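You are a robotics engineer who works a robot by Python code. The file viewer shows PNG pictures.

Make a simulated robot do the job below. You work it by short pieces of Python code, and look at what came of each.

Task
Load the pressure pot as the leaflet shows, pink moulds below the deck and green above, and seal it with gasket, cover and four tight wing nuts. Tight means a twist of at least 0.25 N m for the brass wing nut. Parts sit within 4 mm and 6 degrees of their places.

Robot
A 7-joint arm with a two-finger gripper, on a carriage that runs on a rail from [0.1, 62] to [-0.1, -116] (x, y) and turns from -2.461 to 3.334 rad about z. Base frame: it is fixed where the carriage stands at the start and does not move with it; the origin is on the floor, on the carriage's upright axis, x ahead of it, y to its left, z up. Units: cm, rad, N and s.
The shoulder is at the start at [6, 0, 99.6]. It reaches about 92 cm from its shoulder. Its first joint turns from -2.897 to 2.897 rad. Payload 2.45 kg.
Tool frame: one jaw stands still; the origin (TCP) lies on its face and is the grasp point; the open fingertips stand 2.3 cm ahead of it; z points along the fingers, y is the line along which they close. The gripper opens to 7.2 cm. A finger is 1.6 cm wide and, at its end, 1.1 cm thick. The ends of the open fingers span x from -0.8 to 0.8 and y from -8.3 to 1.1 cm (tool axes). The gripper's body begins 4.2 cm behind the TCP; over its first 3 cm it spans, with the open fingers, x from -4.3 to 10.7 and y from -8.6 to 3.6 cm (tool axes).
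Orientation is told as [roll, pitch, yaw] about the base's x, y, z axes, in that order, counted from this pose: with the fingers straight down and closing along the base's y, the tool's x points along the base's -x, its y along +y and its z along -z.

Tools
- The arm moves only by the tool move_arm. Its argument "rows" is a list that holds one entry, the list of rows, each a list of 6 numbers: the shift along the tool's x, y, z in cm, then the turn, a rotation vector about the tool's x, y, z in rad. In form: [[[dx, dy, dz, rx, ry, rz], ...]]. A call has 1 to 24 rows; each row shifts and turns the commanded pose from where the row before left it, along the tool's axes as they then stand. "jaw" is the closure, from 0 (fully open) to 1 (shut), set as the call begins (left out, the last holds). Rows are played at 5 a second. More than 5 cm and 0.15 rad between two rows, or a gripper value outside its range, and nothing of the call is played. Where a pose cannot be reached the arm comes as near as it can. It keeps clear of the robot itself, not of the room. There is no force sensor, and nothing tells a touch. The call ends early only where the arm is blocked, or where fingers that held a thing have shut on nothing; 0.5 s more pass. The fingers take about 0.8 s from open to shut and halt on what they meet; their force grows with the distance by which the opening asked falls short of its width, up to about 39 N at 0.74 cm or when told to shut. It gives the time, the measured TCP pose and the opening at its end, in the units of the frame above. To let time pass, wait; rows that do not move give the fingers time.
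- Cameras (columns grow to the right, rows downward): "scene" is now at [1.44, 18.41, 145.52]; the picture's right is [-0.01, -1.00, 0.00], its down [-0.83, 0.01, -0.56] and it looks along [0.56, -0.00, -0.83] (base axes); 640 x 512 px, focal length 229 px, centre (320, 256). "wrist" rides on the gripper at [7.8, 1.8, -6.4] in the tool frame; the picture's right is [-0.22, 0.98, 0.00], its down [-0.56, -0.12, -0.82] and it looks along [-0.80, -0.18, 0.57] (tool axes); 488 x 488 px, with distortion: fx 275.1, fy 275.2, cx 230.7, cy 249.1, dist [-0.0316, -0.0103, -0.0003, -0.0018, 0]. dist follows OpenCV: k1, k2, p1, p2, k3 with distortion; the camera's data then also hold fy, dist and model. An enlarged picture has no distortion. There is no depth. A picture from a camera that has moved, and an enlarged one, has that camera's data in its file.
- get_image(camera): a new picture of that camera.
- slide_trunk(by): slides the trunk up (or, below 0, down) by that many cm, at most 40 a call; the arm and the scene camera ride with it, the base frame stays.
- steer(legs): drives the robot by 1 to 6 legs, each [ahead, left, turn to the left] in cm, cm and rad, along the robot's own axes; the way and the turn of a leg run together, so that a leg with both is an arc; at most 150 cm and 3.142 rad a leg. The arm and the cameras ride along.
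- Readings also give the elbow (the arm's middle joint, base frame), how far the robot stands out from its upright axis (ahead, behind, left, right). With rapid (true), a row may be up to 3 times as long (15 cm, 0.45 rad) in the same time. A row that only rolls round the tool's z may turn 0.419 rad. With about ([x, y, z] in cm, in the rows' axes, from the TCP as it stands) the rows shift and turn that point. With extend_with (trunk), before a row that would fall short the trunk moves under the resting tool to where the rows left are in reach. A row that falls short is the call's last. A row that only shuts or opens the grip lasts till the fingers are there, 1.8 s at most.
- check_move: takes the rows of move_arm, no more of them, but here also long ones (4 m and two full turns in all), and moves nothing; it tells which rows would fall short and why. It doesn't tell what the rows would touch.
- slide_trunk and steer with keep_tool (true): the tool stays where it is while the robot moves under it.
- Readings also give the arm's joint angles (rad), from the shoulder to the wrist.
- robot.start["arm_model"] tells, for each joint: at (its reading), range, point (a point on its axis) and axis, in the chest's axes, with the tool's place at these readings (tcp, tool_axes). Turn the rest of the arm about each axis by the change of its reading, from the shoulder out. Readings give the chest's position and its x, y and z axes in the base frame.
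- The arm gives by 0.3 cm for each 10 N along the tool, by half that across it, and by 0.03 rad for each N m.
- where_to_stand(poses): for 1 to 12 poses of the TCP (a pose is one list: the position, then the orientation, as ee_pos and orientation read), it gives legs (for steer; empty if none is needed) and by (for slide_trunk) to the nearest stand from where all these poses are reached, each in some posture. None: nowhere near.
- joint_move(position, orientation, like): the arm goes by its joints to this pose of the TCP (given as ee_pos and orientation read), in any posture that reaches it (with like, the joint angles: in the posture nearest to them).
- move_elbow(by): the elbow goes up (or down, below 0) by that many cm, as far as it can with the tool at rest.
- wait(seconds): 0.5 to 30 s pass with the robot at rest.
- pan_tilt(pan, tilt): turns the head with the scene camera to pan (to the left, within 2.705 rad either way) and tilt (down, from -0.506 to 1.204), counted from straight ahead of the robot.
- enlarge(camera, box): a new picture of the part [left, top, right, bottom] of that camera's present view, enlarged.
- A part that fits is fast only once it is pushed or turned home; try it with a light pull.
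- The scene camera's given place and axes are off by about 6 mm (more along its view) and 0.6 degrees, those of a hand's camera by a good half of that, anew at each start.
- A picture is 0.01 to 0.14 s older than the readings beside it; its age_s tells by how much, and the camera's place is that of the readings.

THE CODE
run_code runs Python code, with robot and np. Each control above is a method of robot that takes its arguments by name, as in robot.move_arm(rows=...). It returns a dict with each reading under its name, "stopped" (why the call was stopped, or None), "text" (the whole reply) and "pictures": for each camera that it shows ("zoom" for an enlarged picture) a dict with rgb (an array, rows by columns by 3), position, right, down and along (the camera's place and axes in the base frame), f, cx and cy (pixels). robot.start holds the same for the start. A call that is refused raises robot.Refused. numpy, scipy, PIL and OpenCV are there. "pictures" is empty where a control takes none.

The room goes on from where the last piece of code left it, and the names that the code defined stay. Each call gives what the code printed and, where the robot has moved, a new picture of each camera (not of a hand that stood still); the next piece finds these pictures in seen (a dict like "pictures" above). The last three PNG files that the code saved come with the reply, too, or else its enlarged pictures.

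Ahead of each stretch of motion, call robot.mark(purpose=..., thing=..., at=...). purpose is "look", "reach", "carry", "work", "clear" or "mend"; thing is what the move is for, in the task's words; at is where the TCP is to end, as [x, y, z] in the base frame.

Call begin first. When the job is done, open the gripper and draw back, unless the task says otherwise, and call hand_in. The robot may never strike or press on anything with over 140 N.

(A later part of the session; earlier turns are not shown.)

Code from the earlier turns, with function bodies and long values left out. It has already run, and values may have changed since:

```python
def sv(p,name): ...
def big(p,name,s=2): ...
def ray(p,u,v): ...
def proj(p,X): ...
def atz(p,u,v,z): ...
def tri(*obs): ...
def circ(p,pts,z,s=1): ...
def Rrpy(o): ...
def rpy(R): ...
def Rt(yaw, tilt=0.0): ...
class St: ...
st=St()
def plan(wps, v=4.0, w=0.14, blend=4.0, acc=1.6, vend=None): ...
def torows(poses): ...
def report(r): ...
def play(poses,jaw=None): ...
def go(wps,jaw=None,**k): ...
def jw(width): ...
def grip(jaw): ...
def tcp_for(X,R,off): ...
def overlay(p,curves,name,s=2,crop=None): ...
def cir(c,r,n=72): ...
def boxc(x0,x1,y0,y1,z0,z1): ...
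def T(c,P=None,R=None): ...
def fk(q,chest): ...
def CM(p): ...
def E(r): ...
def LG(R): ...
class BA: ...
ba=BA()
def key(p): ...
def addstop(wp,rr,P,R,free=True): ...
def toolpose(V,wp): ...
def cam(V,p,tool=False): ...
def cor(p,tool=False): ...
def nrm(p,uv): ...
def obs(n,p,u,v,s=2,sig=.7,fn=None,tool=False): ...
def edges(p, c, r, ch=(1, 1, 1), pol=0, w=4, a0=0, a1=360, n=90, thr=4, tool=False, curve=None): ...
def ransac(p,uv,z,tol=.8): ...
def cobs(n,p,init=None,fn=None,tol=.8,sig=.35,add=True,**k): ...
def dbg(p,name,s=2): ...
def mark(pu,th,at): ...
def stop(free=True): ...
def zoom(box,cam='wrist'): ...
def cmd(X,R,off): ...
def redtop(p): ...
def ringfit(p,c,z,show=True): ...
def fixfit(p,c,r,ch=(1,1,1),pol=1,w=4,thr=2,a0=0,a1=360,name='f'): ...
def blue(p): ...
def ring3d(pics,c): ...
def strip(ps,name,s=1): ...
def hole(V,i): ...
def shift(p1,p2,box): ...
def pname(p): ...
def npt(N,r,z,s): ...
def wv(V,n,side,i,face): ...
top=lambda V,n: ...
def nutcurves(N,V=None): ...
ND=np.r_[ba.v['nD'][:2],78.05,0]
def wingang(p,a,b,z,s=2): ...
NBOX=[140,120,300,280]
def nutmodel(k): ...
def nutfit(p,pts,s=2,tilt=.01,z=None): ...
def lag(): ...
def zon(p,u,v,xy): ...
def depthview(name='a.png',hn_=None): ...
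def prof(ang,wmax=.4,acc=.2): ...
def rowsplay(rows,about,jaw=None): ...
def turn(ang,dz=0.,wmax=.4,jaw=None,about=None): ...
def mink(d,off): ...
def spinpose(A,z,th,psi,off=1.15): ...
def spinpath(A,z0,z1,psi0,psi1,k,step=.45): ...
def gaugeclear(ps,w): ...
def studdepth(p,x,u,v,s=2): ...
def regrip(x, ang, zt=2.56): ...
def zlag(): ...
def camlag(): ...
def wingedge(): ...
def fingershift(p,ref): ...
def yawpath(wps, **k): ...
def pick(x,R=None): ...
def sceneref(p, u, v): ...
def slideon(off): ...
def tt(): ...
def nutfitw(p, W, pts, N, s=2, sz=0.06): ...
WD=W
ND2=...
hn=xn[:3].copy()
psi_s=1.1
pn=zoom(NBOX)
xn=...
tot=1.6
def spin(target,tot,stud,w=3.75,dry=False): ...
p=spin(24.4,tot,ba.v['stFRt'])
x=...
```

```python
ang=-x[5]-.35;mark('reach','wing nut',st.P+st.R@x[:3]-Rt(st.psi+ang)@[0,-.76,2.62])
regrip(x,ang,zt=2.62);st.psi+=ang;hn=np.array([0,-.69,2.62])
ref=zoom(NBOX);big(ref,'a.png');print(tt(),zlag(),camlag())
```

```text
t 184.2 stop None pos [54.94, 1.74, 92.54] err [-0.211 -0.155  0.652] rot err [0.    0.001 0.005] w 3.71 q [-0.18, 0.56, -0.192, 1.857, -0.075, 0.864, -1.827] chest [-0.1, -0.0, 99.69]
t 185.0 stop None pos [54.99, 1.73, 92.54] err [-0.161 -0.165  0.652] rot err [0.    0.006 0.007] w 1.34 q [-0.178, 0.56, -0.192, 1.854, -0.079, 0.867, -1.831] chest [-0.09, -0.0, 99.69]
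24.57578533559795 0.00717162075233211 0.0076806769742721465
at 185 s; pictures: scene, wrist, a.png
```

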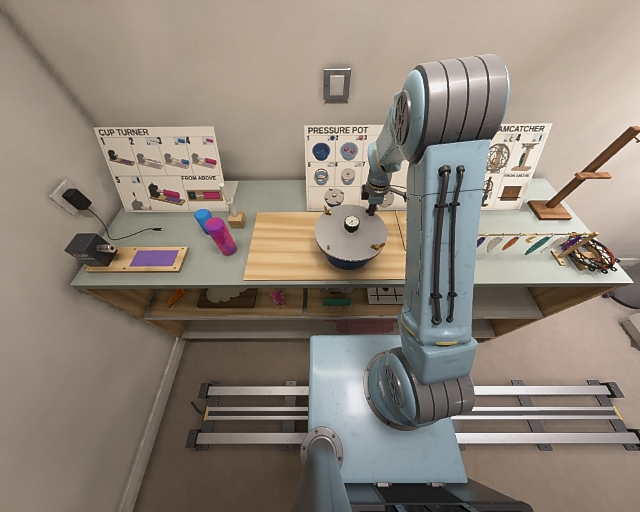

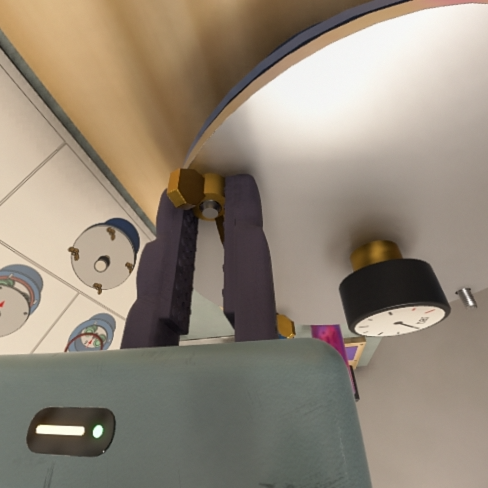

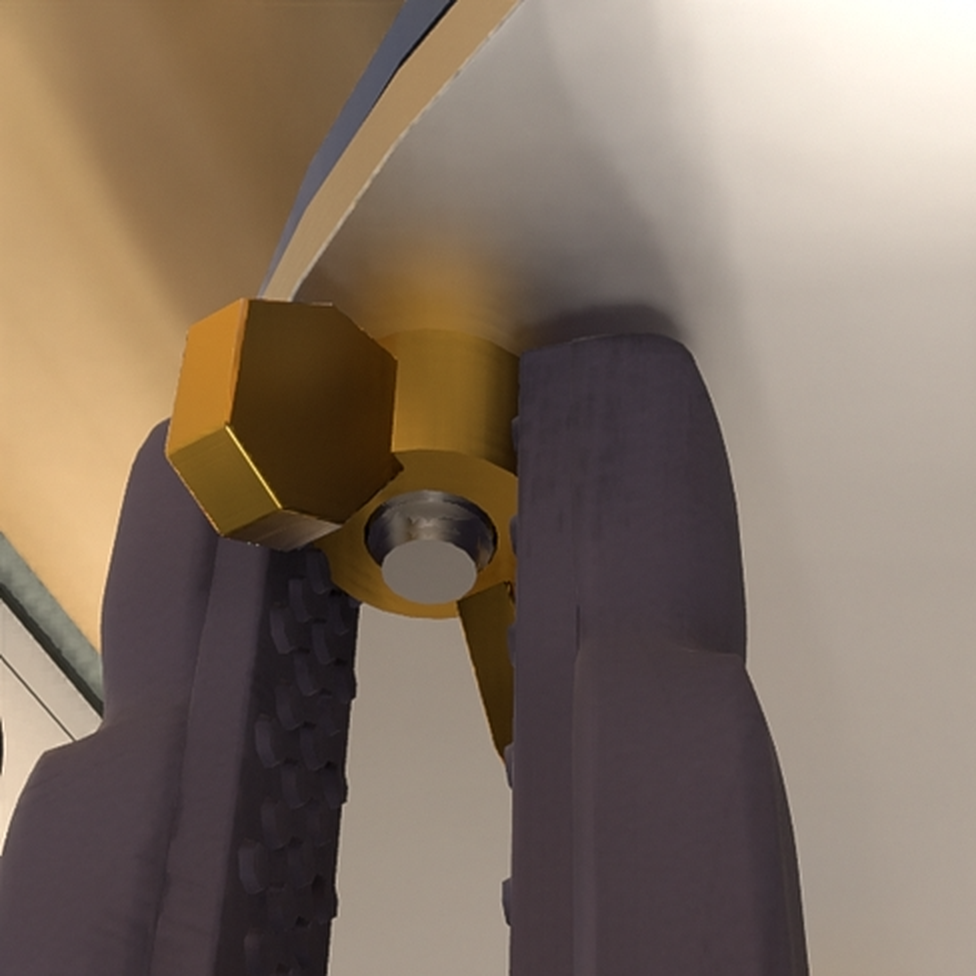

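```python
mark('work','wing nut',st.P)
a=25.95-tt();turn(a,.02,wmax=.272);st.psi-=a
p=zoom(NBOX);big(p,'a.png');print(tt(),zlag(),camlag(),fingershift(p,ref))
```

```text
t 186.6 stop None pos [55.76, 2.46, 92.44] err [ 0.007 -0.07   0.572] rot err [ 0.002 -0.002  0.011] w 1.34 q [-0.471, 0.641, -0.597, 1.833, 0.229, 0.953, -0.764] chest [-0.07, -0.02, 99.76]
25.95 0.011393634672858938 0.013746790647835292 [ 0.253 -0.997]
at 187 s; pictures: scene, wrist, a.png
```

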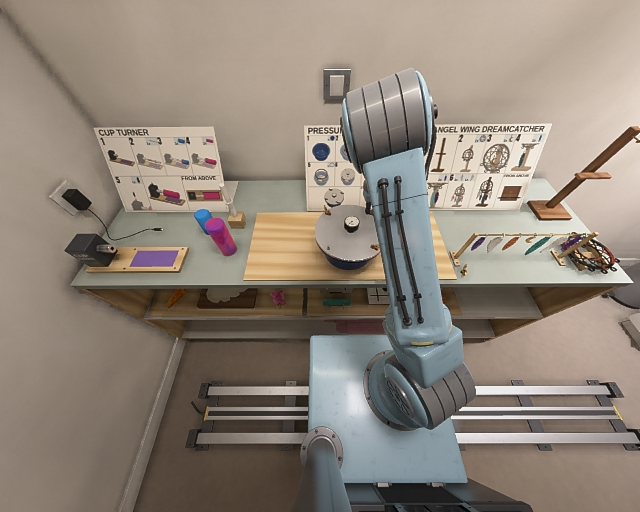

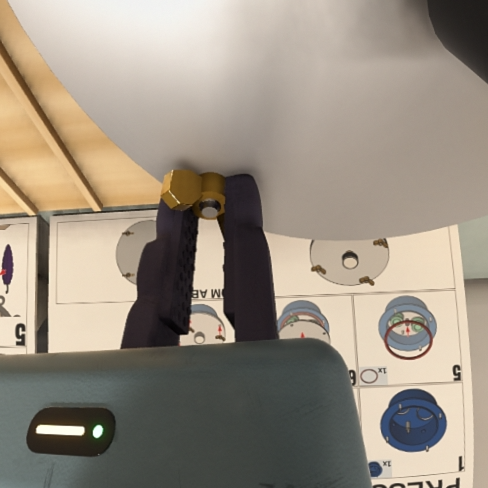

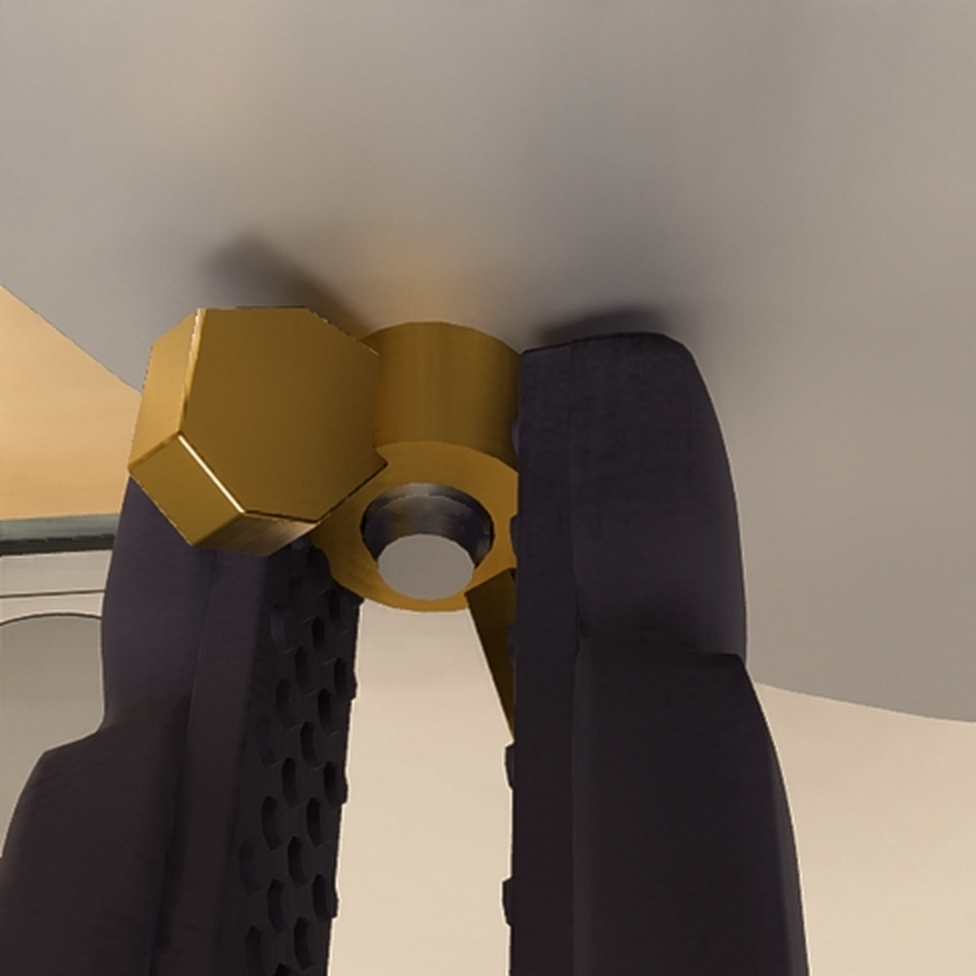

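```python
a=.24;turn(a,.0,wmax=.14);st.psi-=a
p=zoom(NBOX);big(p,'a.png');print(tt(),zlag(),camlag(),fingershift(p,ref))
```

```text
t 187.3 stop None pos [55.9, 2.43, 92.4] err [-0.018 -0.101  0.532] rot err [-0.001  0.001  0.018] w 1.37 q [-0.511, 0.661, -0.661, 1.827, 0.271, 0.976, -0.574] chest [-0.1, -0.0, 99.76]
26.19 0.018392139202004002 0.018902542059125685 [-3.296 -1.18 ]
at 187 s; pictures: scene, wrist, a.png
```

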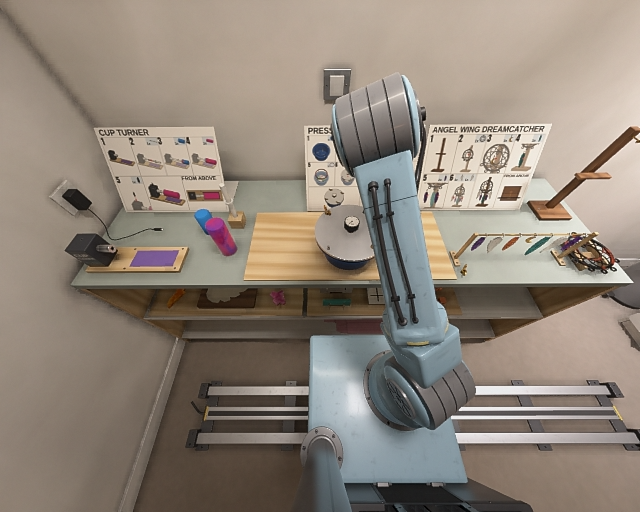

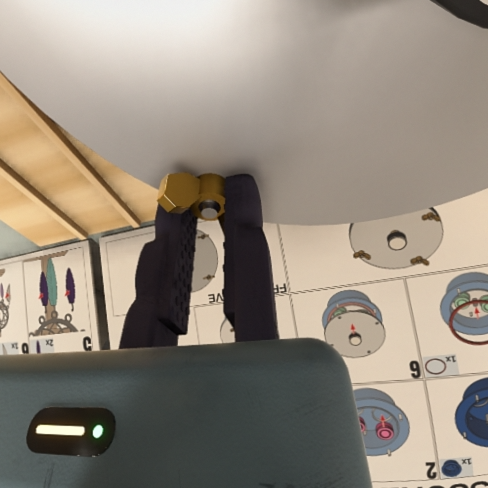

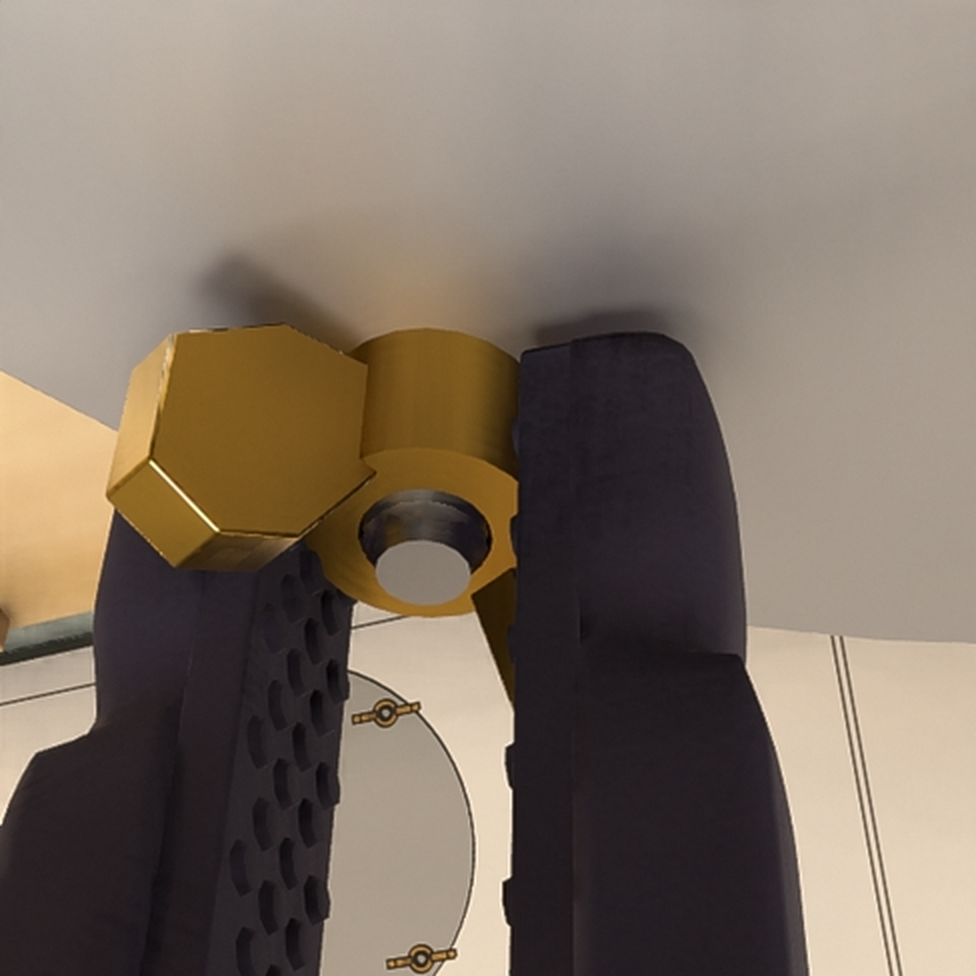

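```python
l0=(zlag(),camlag())
mark('clear','wing nut',st.P+[0,0,5.5])
grip(jw(3.75));print('spring-back',l0[0]-zlag(),l0[1]-camlag())
p3=zoom(NBOX);big(p3,'a.png')
q=cor(WD) if 'dist' not in WD else None
post=[np.array([[44.96+a,-28.1+b,z] for a,b in((.5,.5),(.5,-.5),(-.5,-.5),(-.5,.5),(.5,.5))]) for z in (78.9,91.8)]
print(WD.keys())
overlay(cor(WD),post+nutcurves(ND2)[:2],'b.png',s=3,crop=(700,280,1464,1464))
```

```text
t 188.0 stop None pos [55.93, 2.73, 92.49] err [0.012 0.199 0.622] rot err [-0.001  0.     0.   ] w 3.73 q [-0.515, 0.665, -0.665, 1.824, 0.274, 0.981, -0.56] chest [-0.09, 0.02, 99.76]
spring-back 0.018000496967380118 0.018066916741665048
dict_keys(['position', 'right', 'down', 'along', 'f', 'cx', 'cy', 'fy', 'dist', 'model', 'age_s', 'rgb'])
at 188 s; pictures: scene, wrist, a.png, b.png
```

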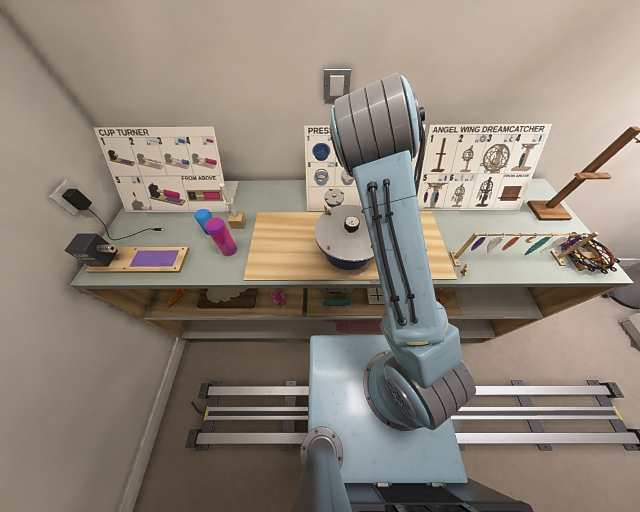

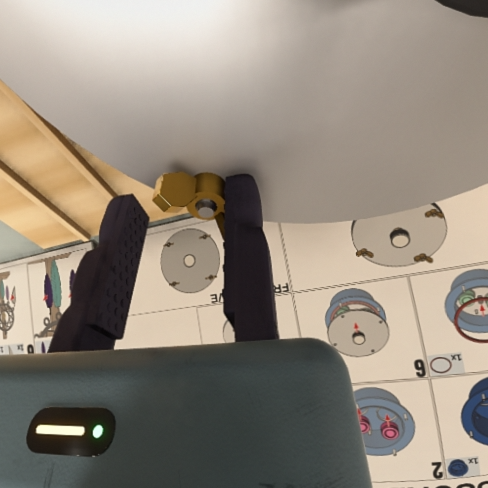

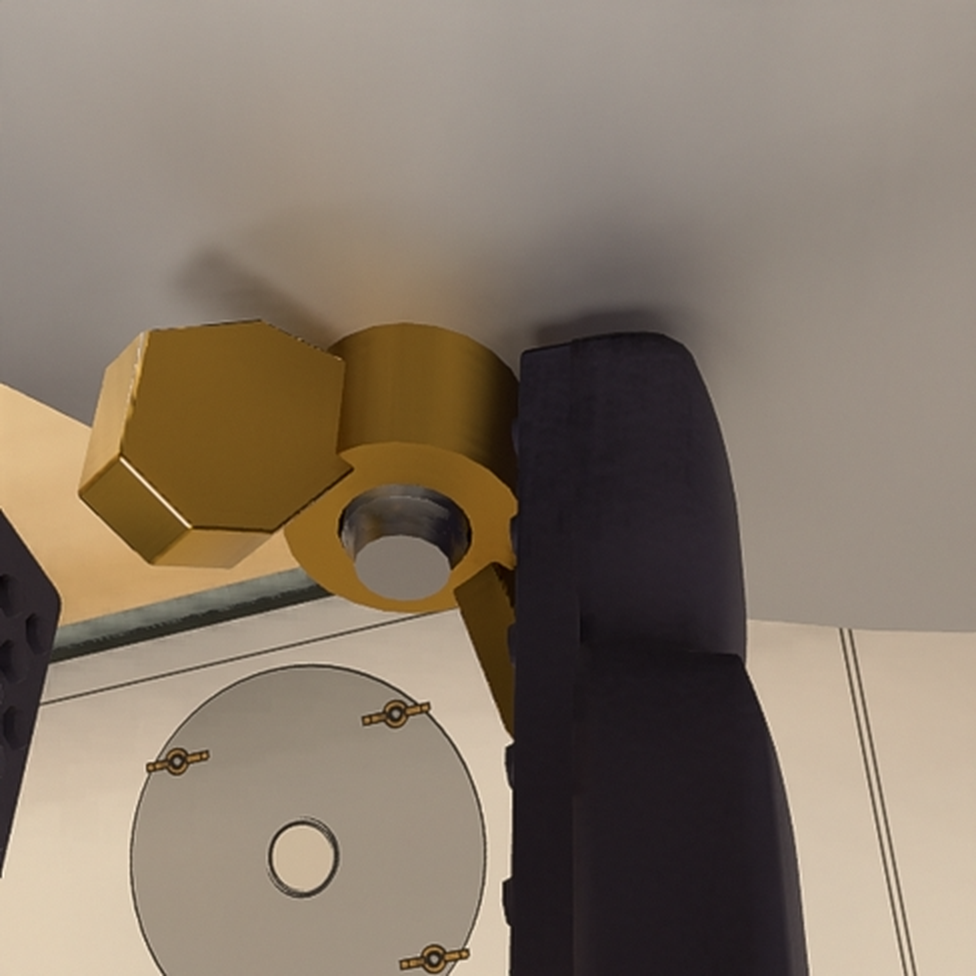

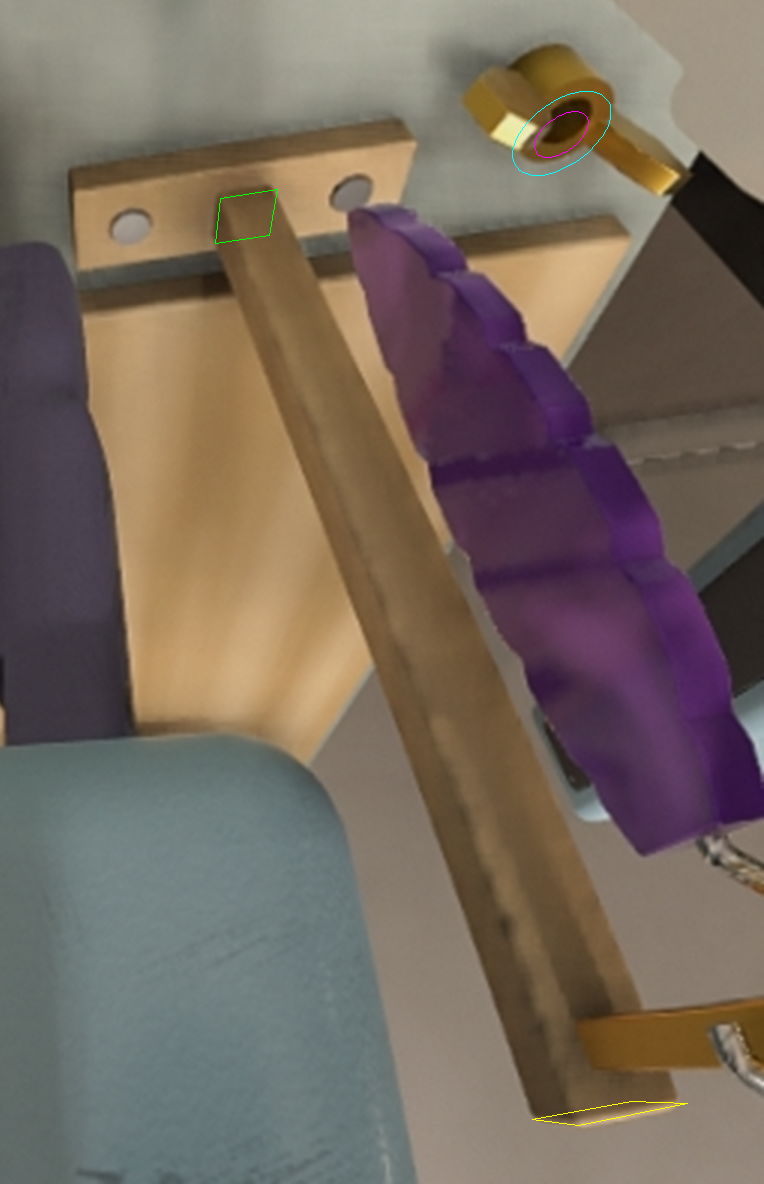

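```python
x3=nutfit(p3,{(1,1,0):(260,321),(1,1,1):(148,332),(1,1,2):(121,457),(1,1,3):(190,528),(1,1,4):(274,531),(1,-1,1):(108,370),(1,-1,2):(79,494),(1,-1,3):(152,564),(1,-1,4):(233,567),'c':(405,528)})
nut3_abs=st.psi-x3[5];print('total',tt()+x3[5],nut3_abs)
RD=Rt(0.);Pg=cmd(np.array([39.68,-29.15,78.05]),RD,[-.15,-.83,2.55]);Pp=Pg+RD@[.5,.3,-3.0]
Pu=st.P+st.R@[0,.25,0]
wps=[(Pu+[0,0,.3],st.R,1.2),(Pu+[0,0,5.],st.R,3.),([Pp[0]-.8,Pp[1]+4.5,96.],RD,4.5),(Pp+[-.4,0,5.5],RD,3.5),(Pp,RD,2.5)]
ps=plan(wps,blend=3.5);print(len(ps))
for p_,R_ in ps: print(p_.round(1),np.round(rpy(R_),2))
print(robot.check_move(rows=[torows(ps+[(Pg,RD)])])['text'])
```

```text
nut in hand [ 0.081 -0.832  2.686 -0.009  0.006 -0.581] rms 0.67
total 25.60891822061036 0.46569547272027056
15
[55.9  2.8 93. ] [ 0.    0.   -0.12]
[55.9  2.7 95.6] [ 0.    0.   -0.12]
[54.8  1.1 96.8] [ 0.    0.   -0.11]
[52.3 -2.6 96.7] [ 0.    0.   -0.09]
[49.8 -6.3 96.6] [ 0.    0.   -0.08]
[ 47.3 -10.   96.4] [ 0.    0.   -0.06]
[ 44.8 -13.7  96.3] [ 0.    0.   -0.04]
[ 42.2 -17.4  96.2] [ 0.    0.   -0.03]
[ 39.7 -21.2  96. ] [ 0.    0.   -0.01]
[ 38.5 -23.9  94.7] [ 0.  0. -0.]
[ 38.4 -26.   92.2] [0. 0. 0.]
[ 38.6 -27.5  89.3] [0. 0. 0.]
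[ 38.7 -27.9  86.9] [ 0.  0. -0.]
[ 38.9 -27.9  84.6] [0. 0. 0.]
[ 39.  -27.9  83.6] [ 0.  0. -0.]
every row is in reach
at 188 s; pictures: scene, wrist
```

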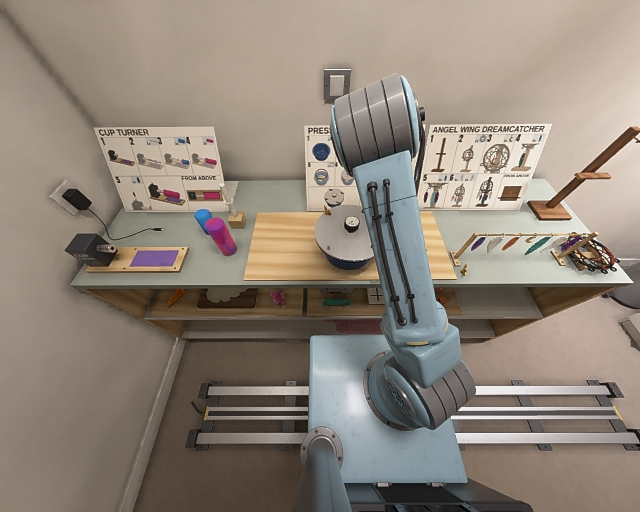

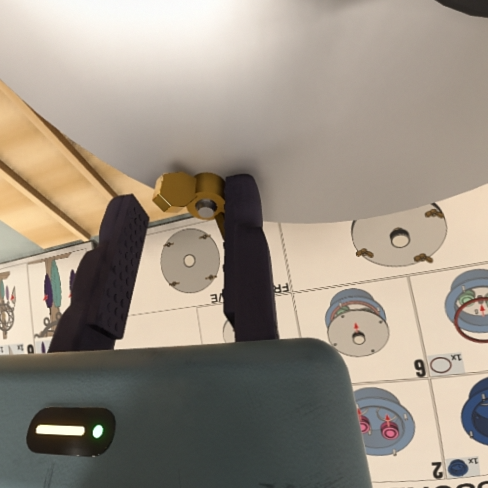

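```python
mark('reach','wing nut',Pg)
play(ps,jaw=jw(3.3));st.psi=0.
W=stop();p=zoom([130,70,290,230]);big(p,'a.png');overlay(cor(p),nutcurves(ND2),'b.png')
overlay(cor(W),post,'c.png')
```

```text
t 191.5 stop None pos [38.88, -28.02, 84.22] err [-0.092 -0.071  0.602] rot err [ 0.004  0.006 -0.004] w 3.3 q [0.312, 0.681, -0.511, 2.107, 0.506, 0.606, -1.471] chest [-0.02, 0.08, 99.49]
at 191 s; pictures: scene, wrist, a.png, b.png, c.png
```

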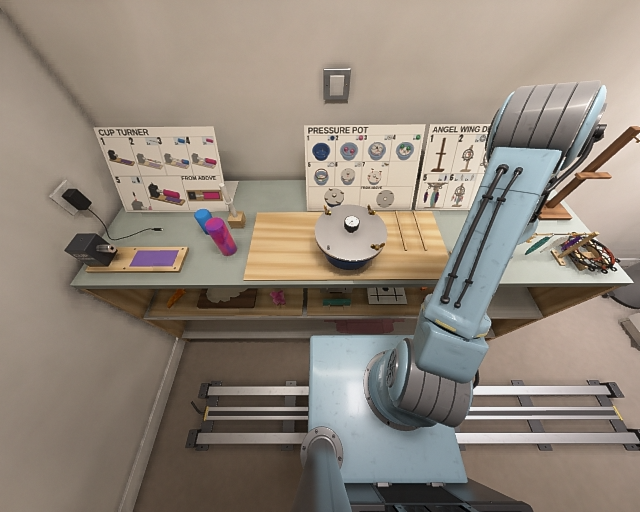

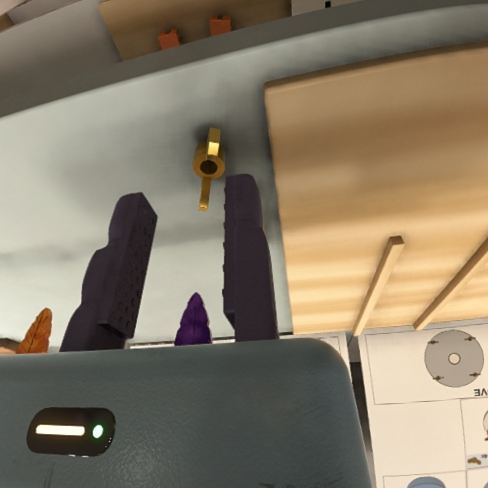

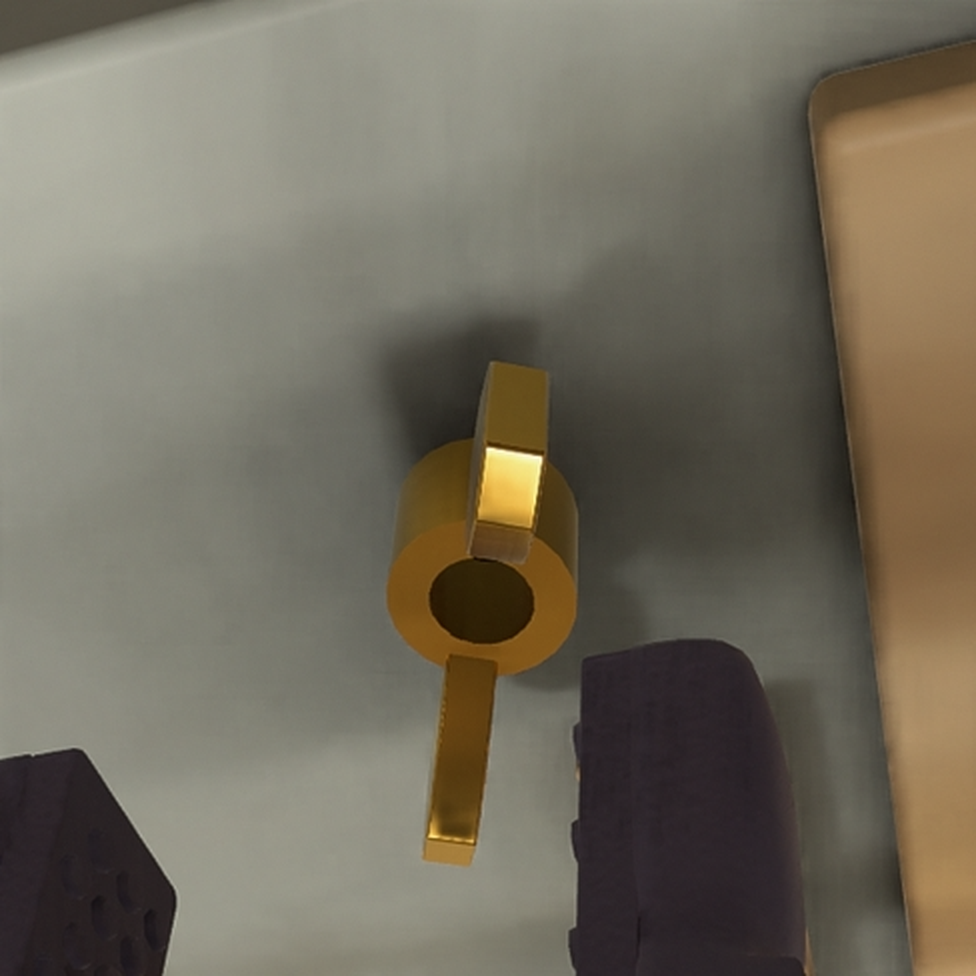

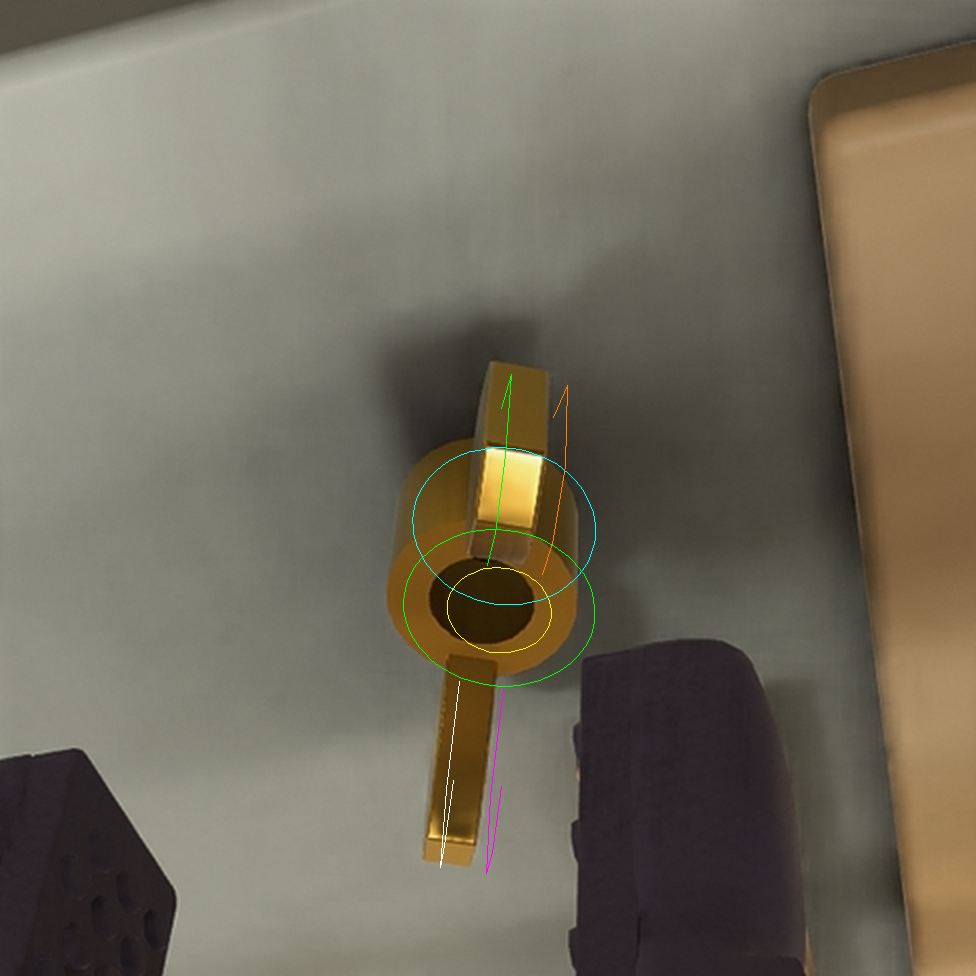

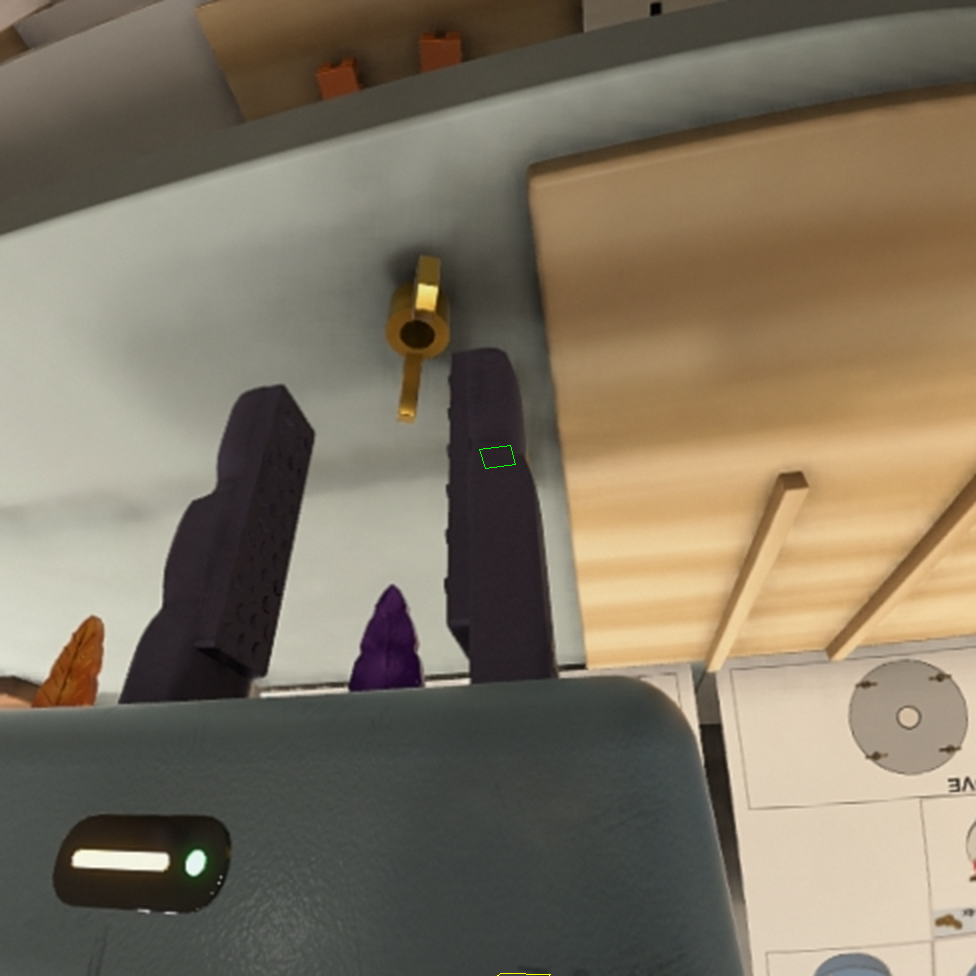

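```python
ND3,xt=nutfitw(p,W,{(1,-1,1):(492,361),(1,-1,2):(486,445),(1,-1,3):(476,521),(1,-1,4):(470,555),(1,1,1):(549,371),(1,1,2):(545,455),(1,1,3):(534,531),(1,1,4):(526,565),'c':(482,601),(-1,-1,3):(425,839),(-1,-1,2):(422,861),(-1,1,3):(476,844),(-1,1,2):(471,866)},ND)
assert abs(xt[0]+.7)<.3 and abs(xt[1]+1.13)<.3 and abs(xt[2]-6.1)<.3
R=st.R.copy();Pg=st.P+R@xt-R@[-.1,-.8,2.55];mark('reach','wing nut',Pg)
go([(Pg+R@[.1,.42,-2.1],R,1.),(Pg+R@[.05,.3,-.4],R,1.),(Pg,R,.4)],jaw=jw(2.7),blend=.2);grip(1)
p=zoom(NBOX);big(p,'a.png')
```

```text
nut [ 39.608 -29.163  78.051  -0.422] tool [-0.769 -1.165  6.16 ] res [ 0.2  0.5  0.1 -1.  -0.2  0.4 -0.6 -0.4  0.1  0.8  0.5 -0.7  0.   0.4 -0.7 -0.8  0.2  0.5  1.1 -0.2  0.4 -0.3 -0.3  0.6 -0.8  0.3  0. ]
t 192.8 stop None pos [39.51, -28.47, 80.56] err [-0.131 -0.156  0.552] rot err [0.003 0.006 0.006] w 2.7 q [0.37, 0.759, -0.435, 2.082, 0.581, 0.527, -1.499] chest [-0.01, 0.07, 99.5]
t 193.7 stop None pos [39.51, -28.46, 80.56] err [-0.131 -0.146  0.552] rot err [0.003 0.004 0.006] w 1.36 q [0.37, 0.759, -0.433, 2.082, 0.581, 0.527, -1.499] chest [-0.02, 0.08, 99.5]
at 194 s; pictures: scene, wrist, a.png
```

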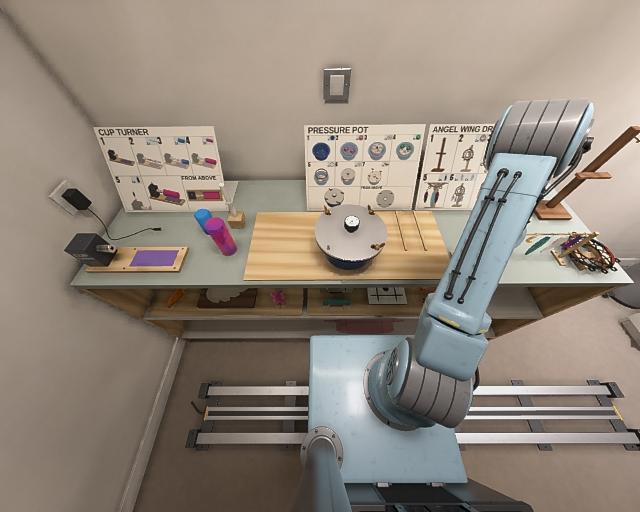

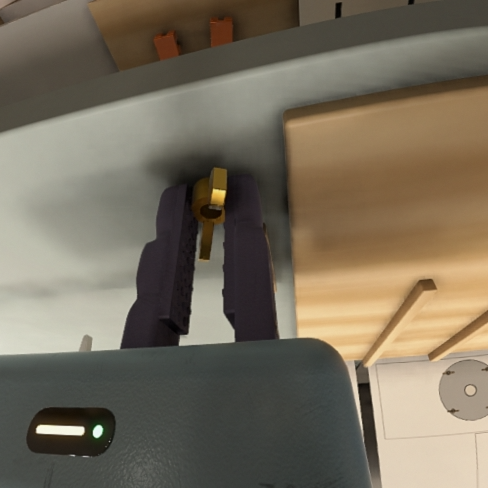

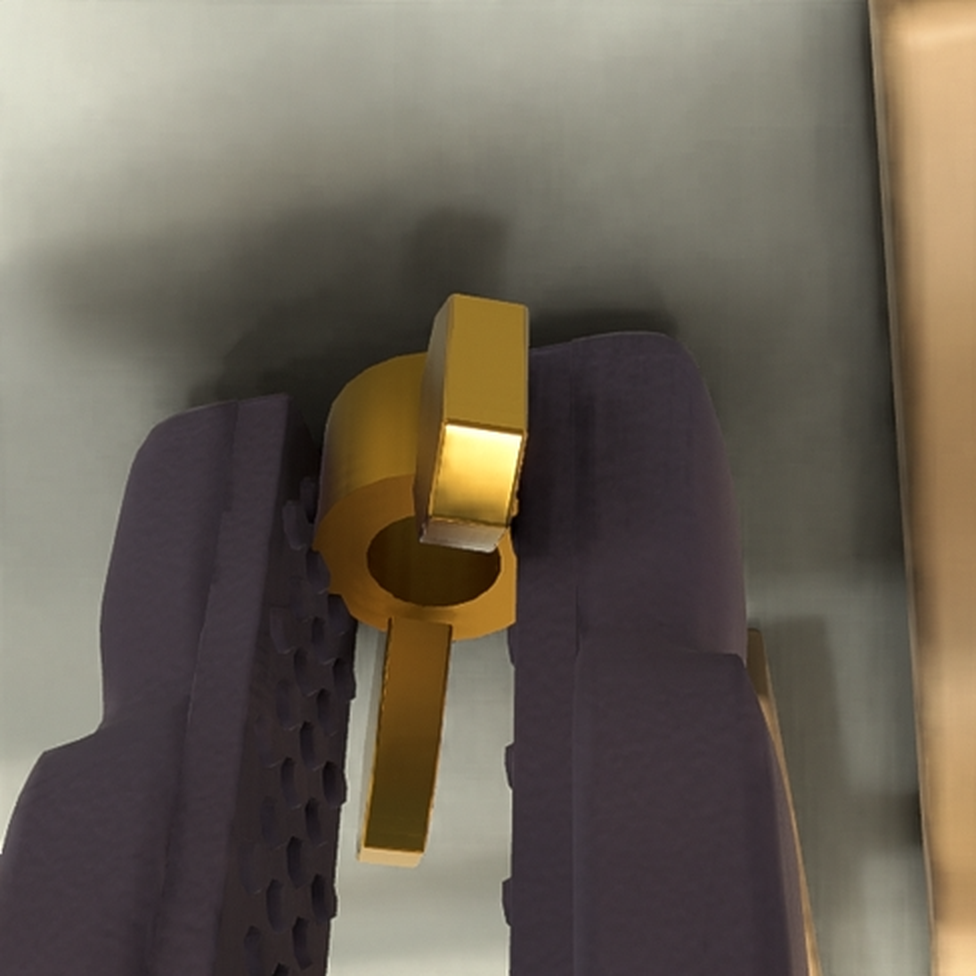

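```python
pts={(1,-1,0):(433,316),(1,-1,1):(453,293),(1,-1,2):(441,421),(1,-1,3):(429,518),(1,-1,4):(419,543),(1,1,1):(528,305),(1,1,2):(527,430),(1,1,3):(509,528),(1,1,4):(494,552),'c':(434,560),(-1,-1,3):(360,847),(-1,-1,2):(359,862),(-1,1,3):(425,852),(-1,1,2):(418,866)}
xn=nutfit(p,pts,tilt=.02,z=2.5);hn=xn[:3].copy()
for ps_ in (.6,.8,1.):
    print(ps_,gaugeclear(spinpath(ba.v['stNLt'],93,93,ps_-1.6,ps_-.6,4,step=.51),3.75))
psi_s=.8;R1=Rt(psi_s);Pa=cmd(ba.v['stNLt'],R1,hn)+[0,0,.9]
wps=[(st.P+[-1.2,0,6],st.R,3.),([37.8,-7,95.8],Rt(.45),4.),(Pa+[0,0,1.3],R1,4.),(Pa,R1,1.2)]
ps=plan(wps,blend=3.5)
for p_,R_ in ps: print(p_.round(1),np.round(rpy(R_),2))
print(robot.check_move(rows=[torows(ps)])['text'])
```

```text
nut in hand [-0.013 -0.679  2.446  0.009 -0.001  0.421] rms 0.87
0.6 3.326436734806694
0.8 2.094333609962696
1.0 0.983362752642567
[ 39.4 -28.3  81.1] [ 0.  0. -0.]
[ 38.9 -28.3  83.7] [0. 0. 0.]
[ 38.5 -27.4  86. ] [0.   0.   0.02]
[ 38.3 -24.4  87.8] [0.   0.   0.08]
[ 38.2 -20.9  89.4] [0.   0.   0.16]
[ 38.1 -17.3  91.1] [0.   0.   0.23]
[ 38.  -13.8  92.7] [0.   0.   0.31]
[ 37.9 -10.2  94.3] [0.   0.   0.38]
[37.9 -6.6 95.5] [0.   0.   0.45]
[38.3 -2.8 95.8] [0.   0.   0.51]
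[38.8  1.  95.8] [0.   0.   0.57]
[39.3  4.9 95.8] [0.   0.   0.63]
[39.8  8.8 95.8] [0.   0.   0.68]
[40.3 12.6 95.8] [0.   0.   0.74]
[40.6 15.6 95.8] [0.   0.   0.78]
[40.8 16.6 95.4] [0.  0.  0.8]
[40.8 16.6 94.5] [0.  0.  0.8]
every row is in reach
at 194 s; pictures: scene, wrist
```

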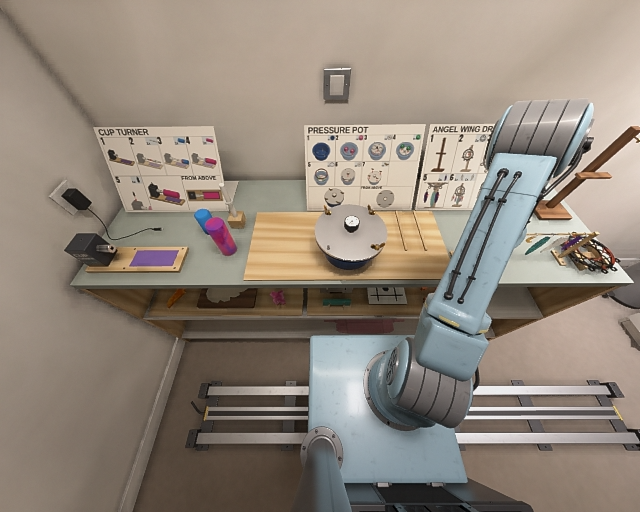

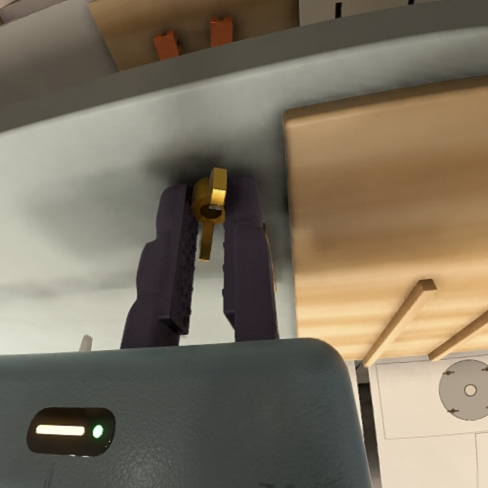

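```python
mark('carry','wing nut',Pa)
play(ps);st.psi=psi_s
W=stop();p=zoom([140,90,300,250]);big(p,'a.png');overlay(cor(p),[cir(ba.v['stNLt'],.31),[ba.v['stNLt']]],'b.png')
s=zoom([305,190,395,275],'scene');big(s,'c.png')
```

```text
t 197.6 stop None pos [40.53, 16.56, 95.18] err [-0.238 -0.069  0.632] rot err [ 0.001  0.004 -0.002] w 1.36 q [-0.794, 0.335, -0.415, 2.192, 0.026, 0.761, -0.778] chest [0.03, 0.02, 99.58]
at 198 s; pictures: scene, wrist, a.png, b.png, c.png
```

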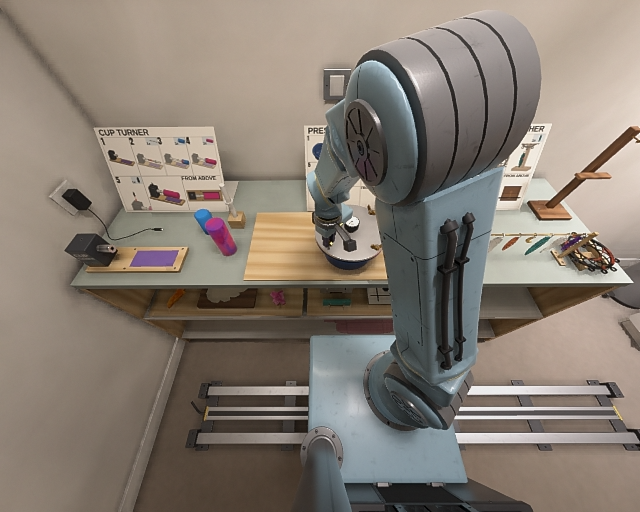

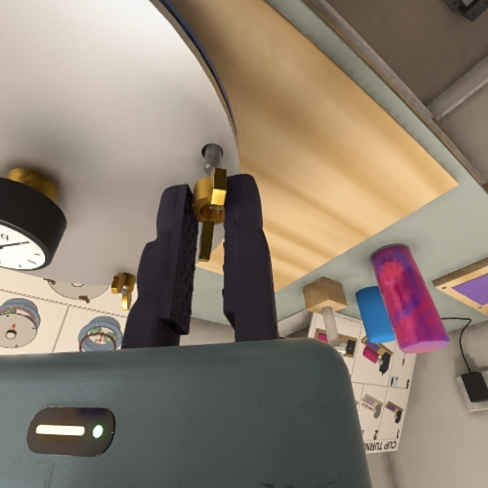

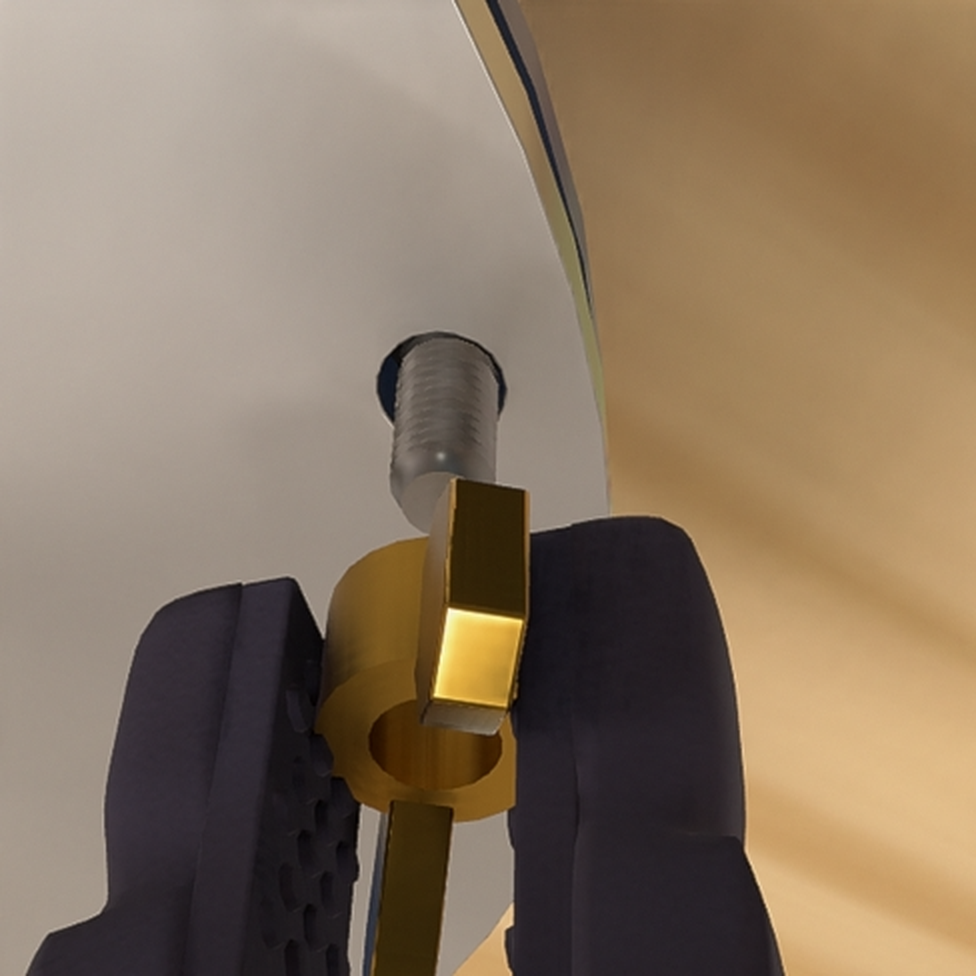

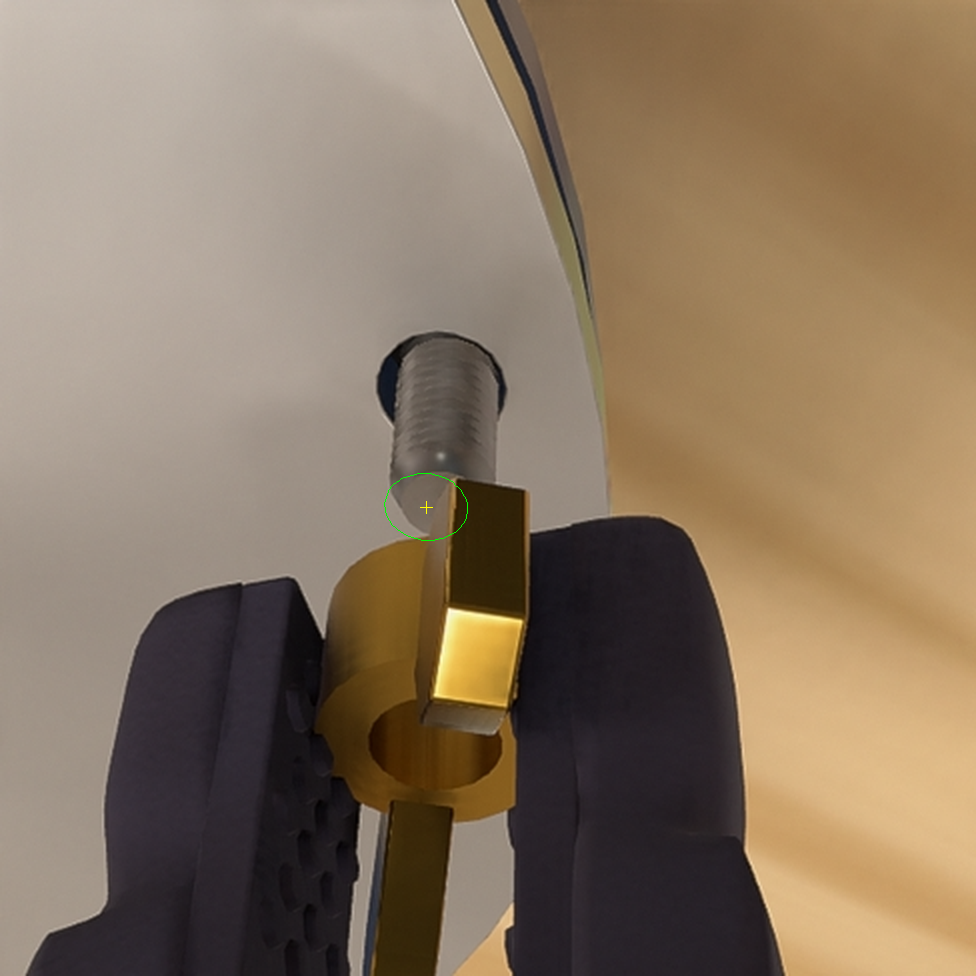

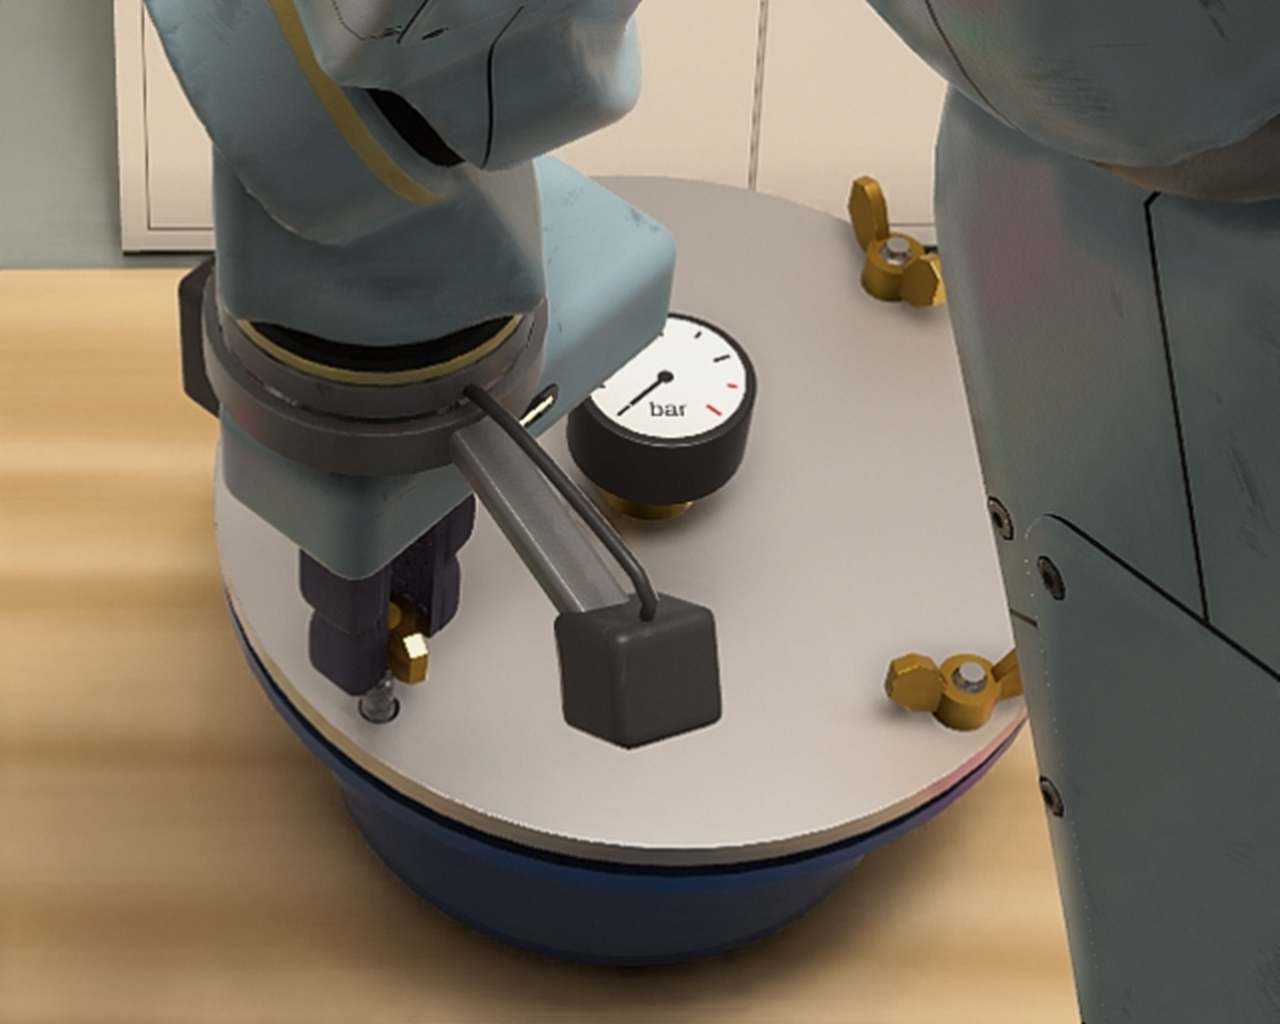

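```python
P_,R_=toolpose(ba.v,W);print('plain',P_+R_@hn-atz(cor(p),442/2,505/2,91.19))
obs('stNLt',p,442,505);ba.solve()
hn[1]=-.67
P_,R_=toolpose(ba.v,W);off=P_+R_@hn-ba.v['stNLt'];print('off',off,ba.v['stNLt'],P_-st.P,P_-st.last['ee_pos'])
overlay(cor(p),[cir(ba.v['stNLt'],.31),cir(ba.v['stNLt']-[0,0,1.42],.4),cir(P_+R_@hn,.79)],'b.png',s=4,crop=(600,600,1200,1400))
```

```text
plain [-0.216 -0.082  1.541]
large residuals {'pink@z3': 2.2, 'T2': 2.1, 'T8': 2.3, 'T11': 2.2, 'T13': 2.6, 'T14': 2.9, 'T16': 2.5, 'T18': 2.5, 'gko@b2r': 2.6, 'T25': 2.3, 'T34': 2.5, 'T39': 2.1, 'T40': 3.3, 'T41': 3.1, 'T42': 7.2, 'T43': 7.9}
off [-0.173 -0.048  1.47 ] [41.319 16.095 91.181] [-0.105 -0.127  0.551] [ 0.134 -0.058 -0.08 ]
at 198 s; pictures: b.png
```

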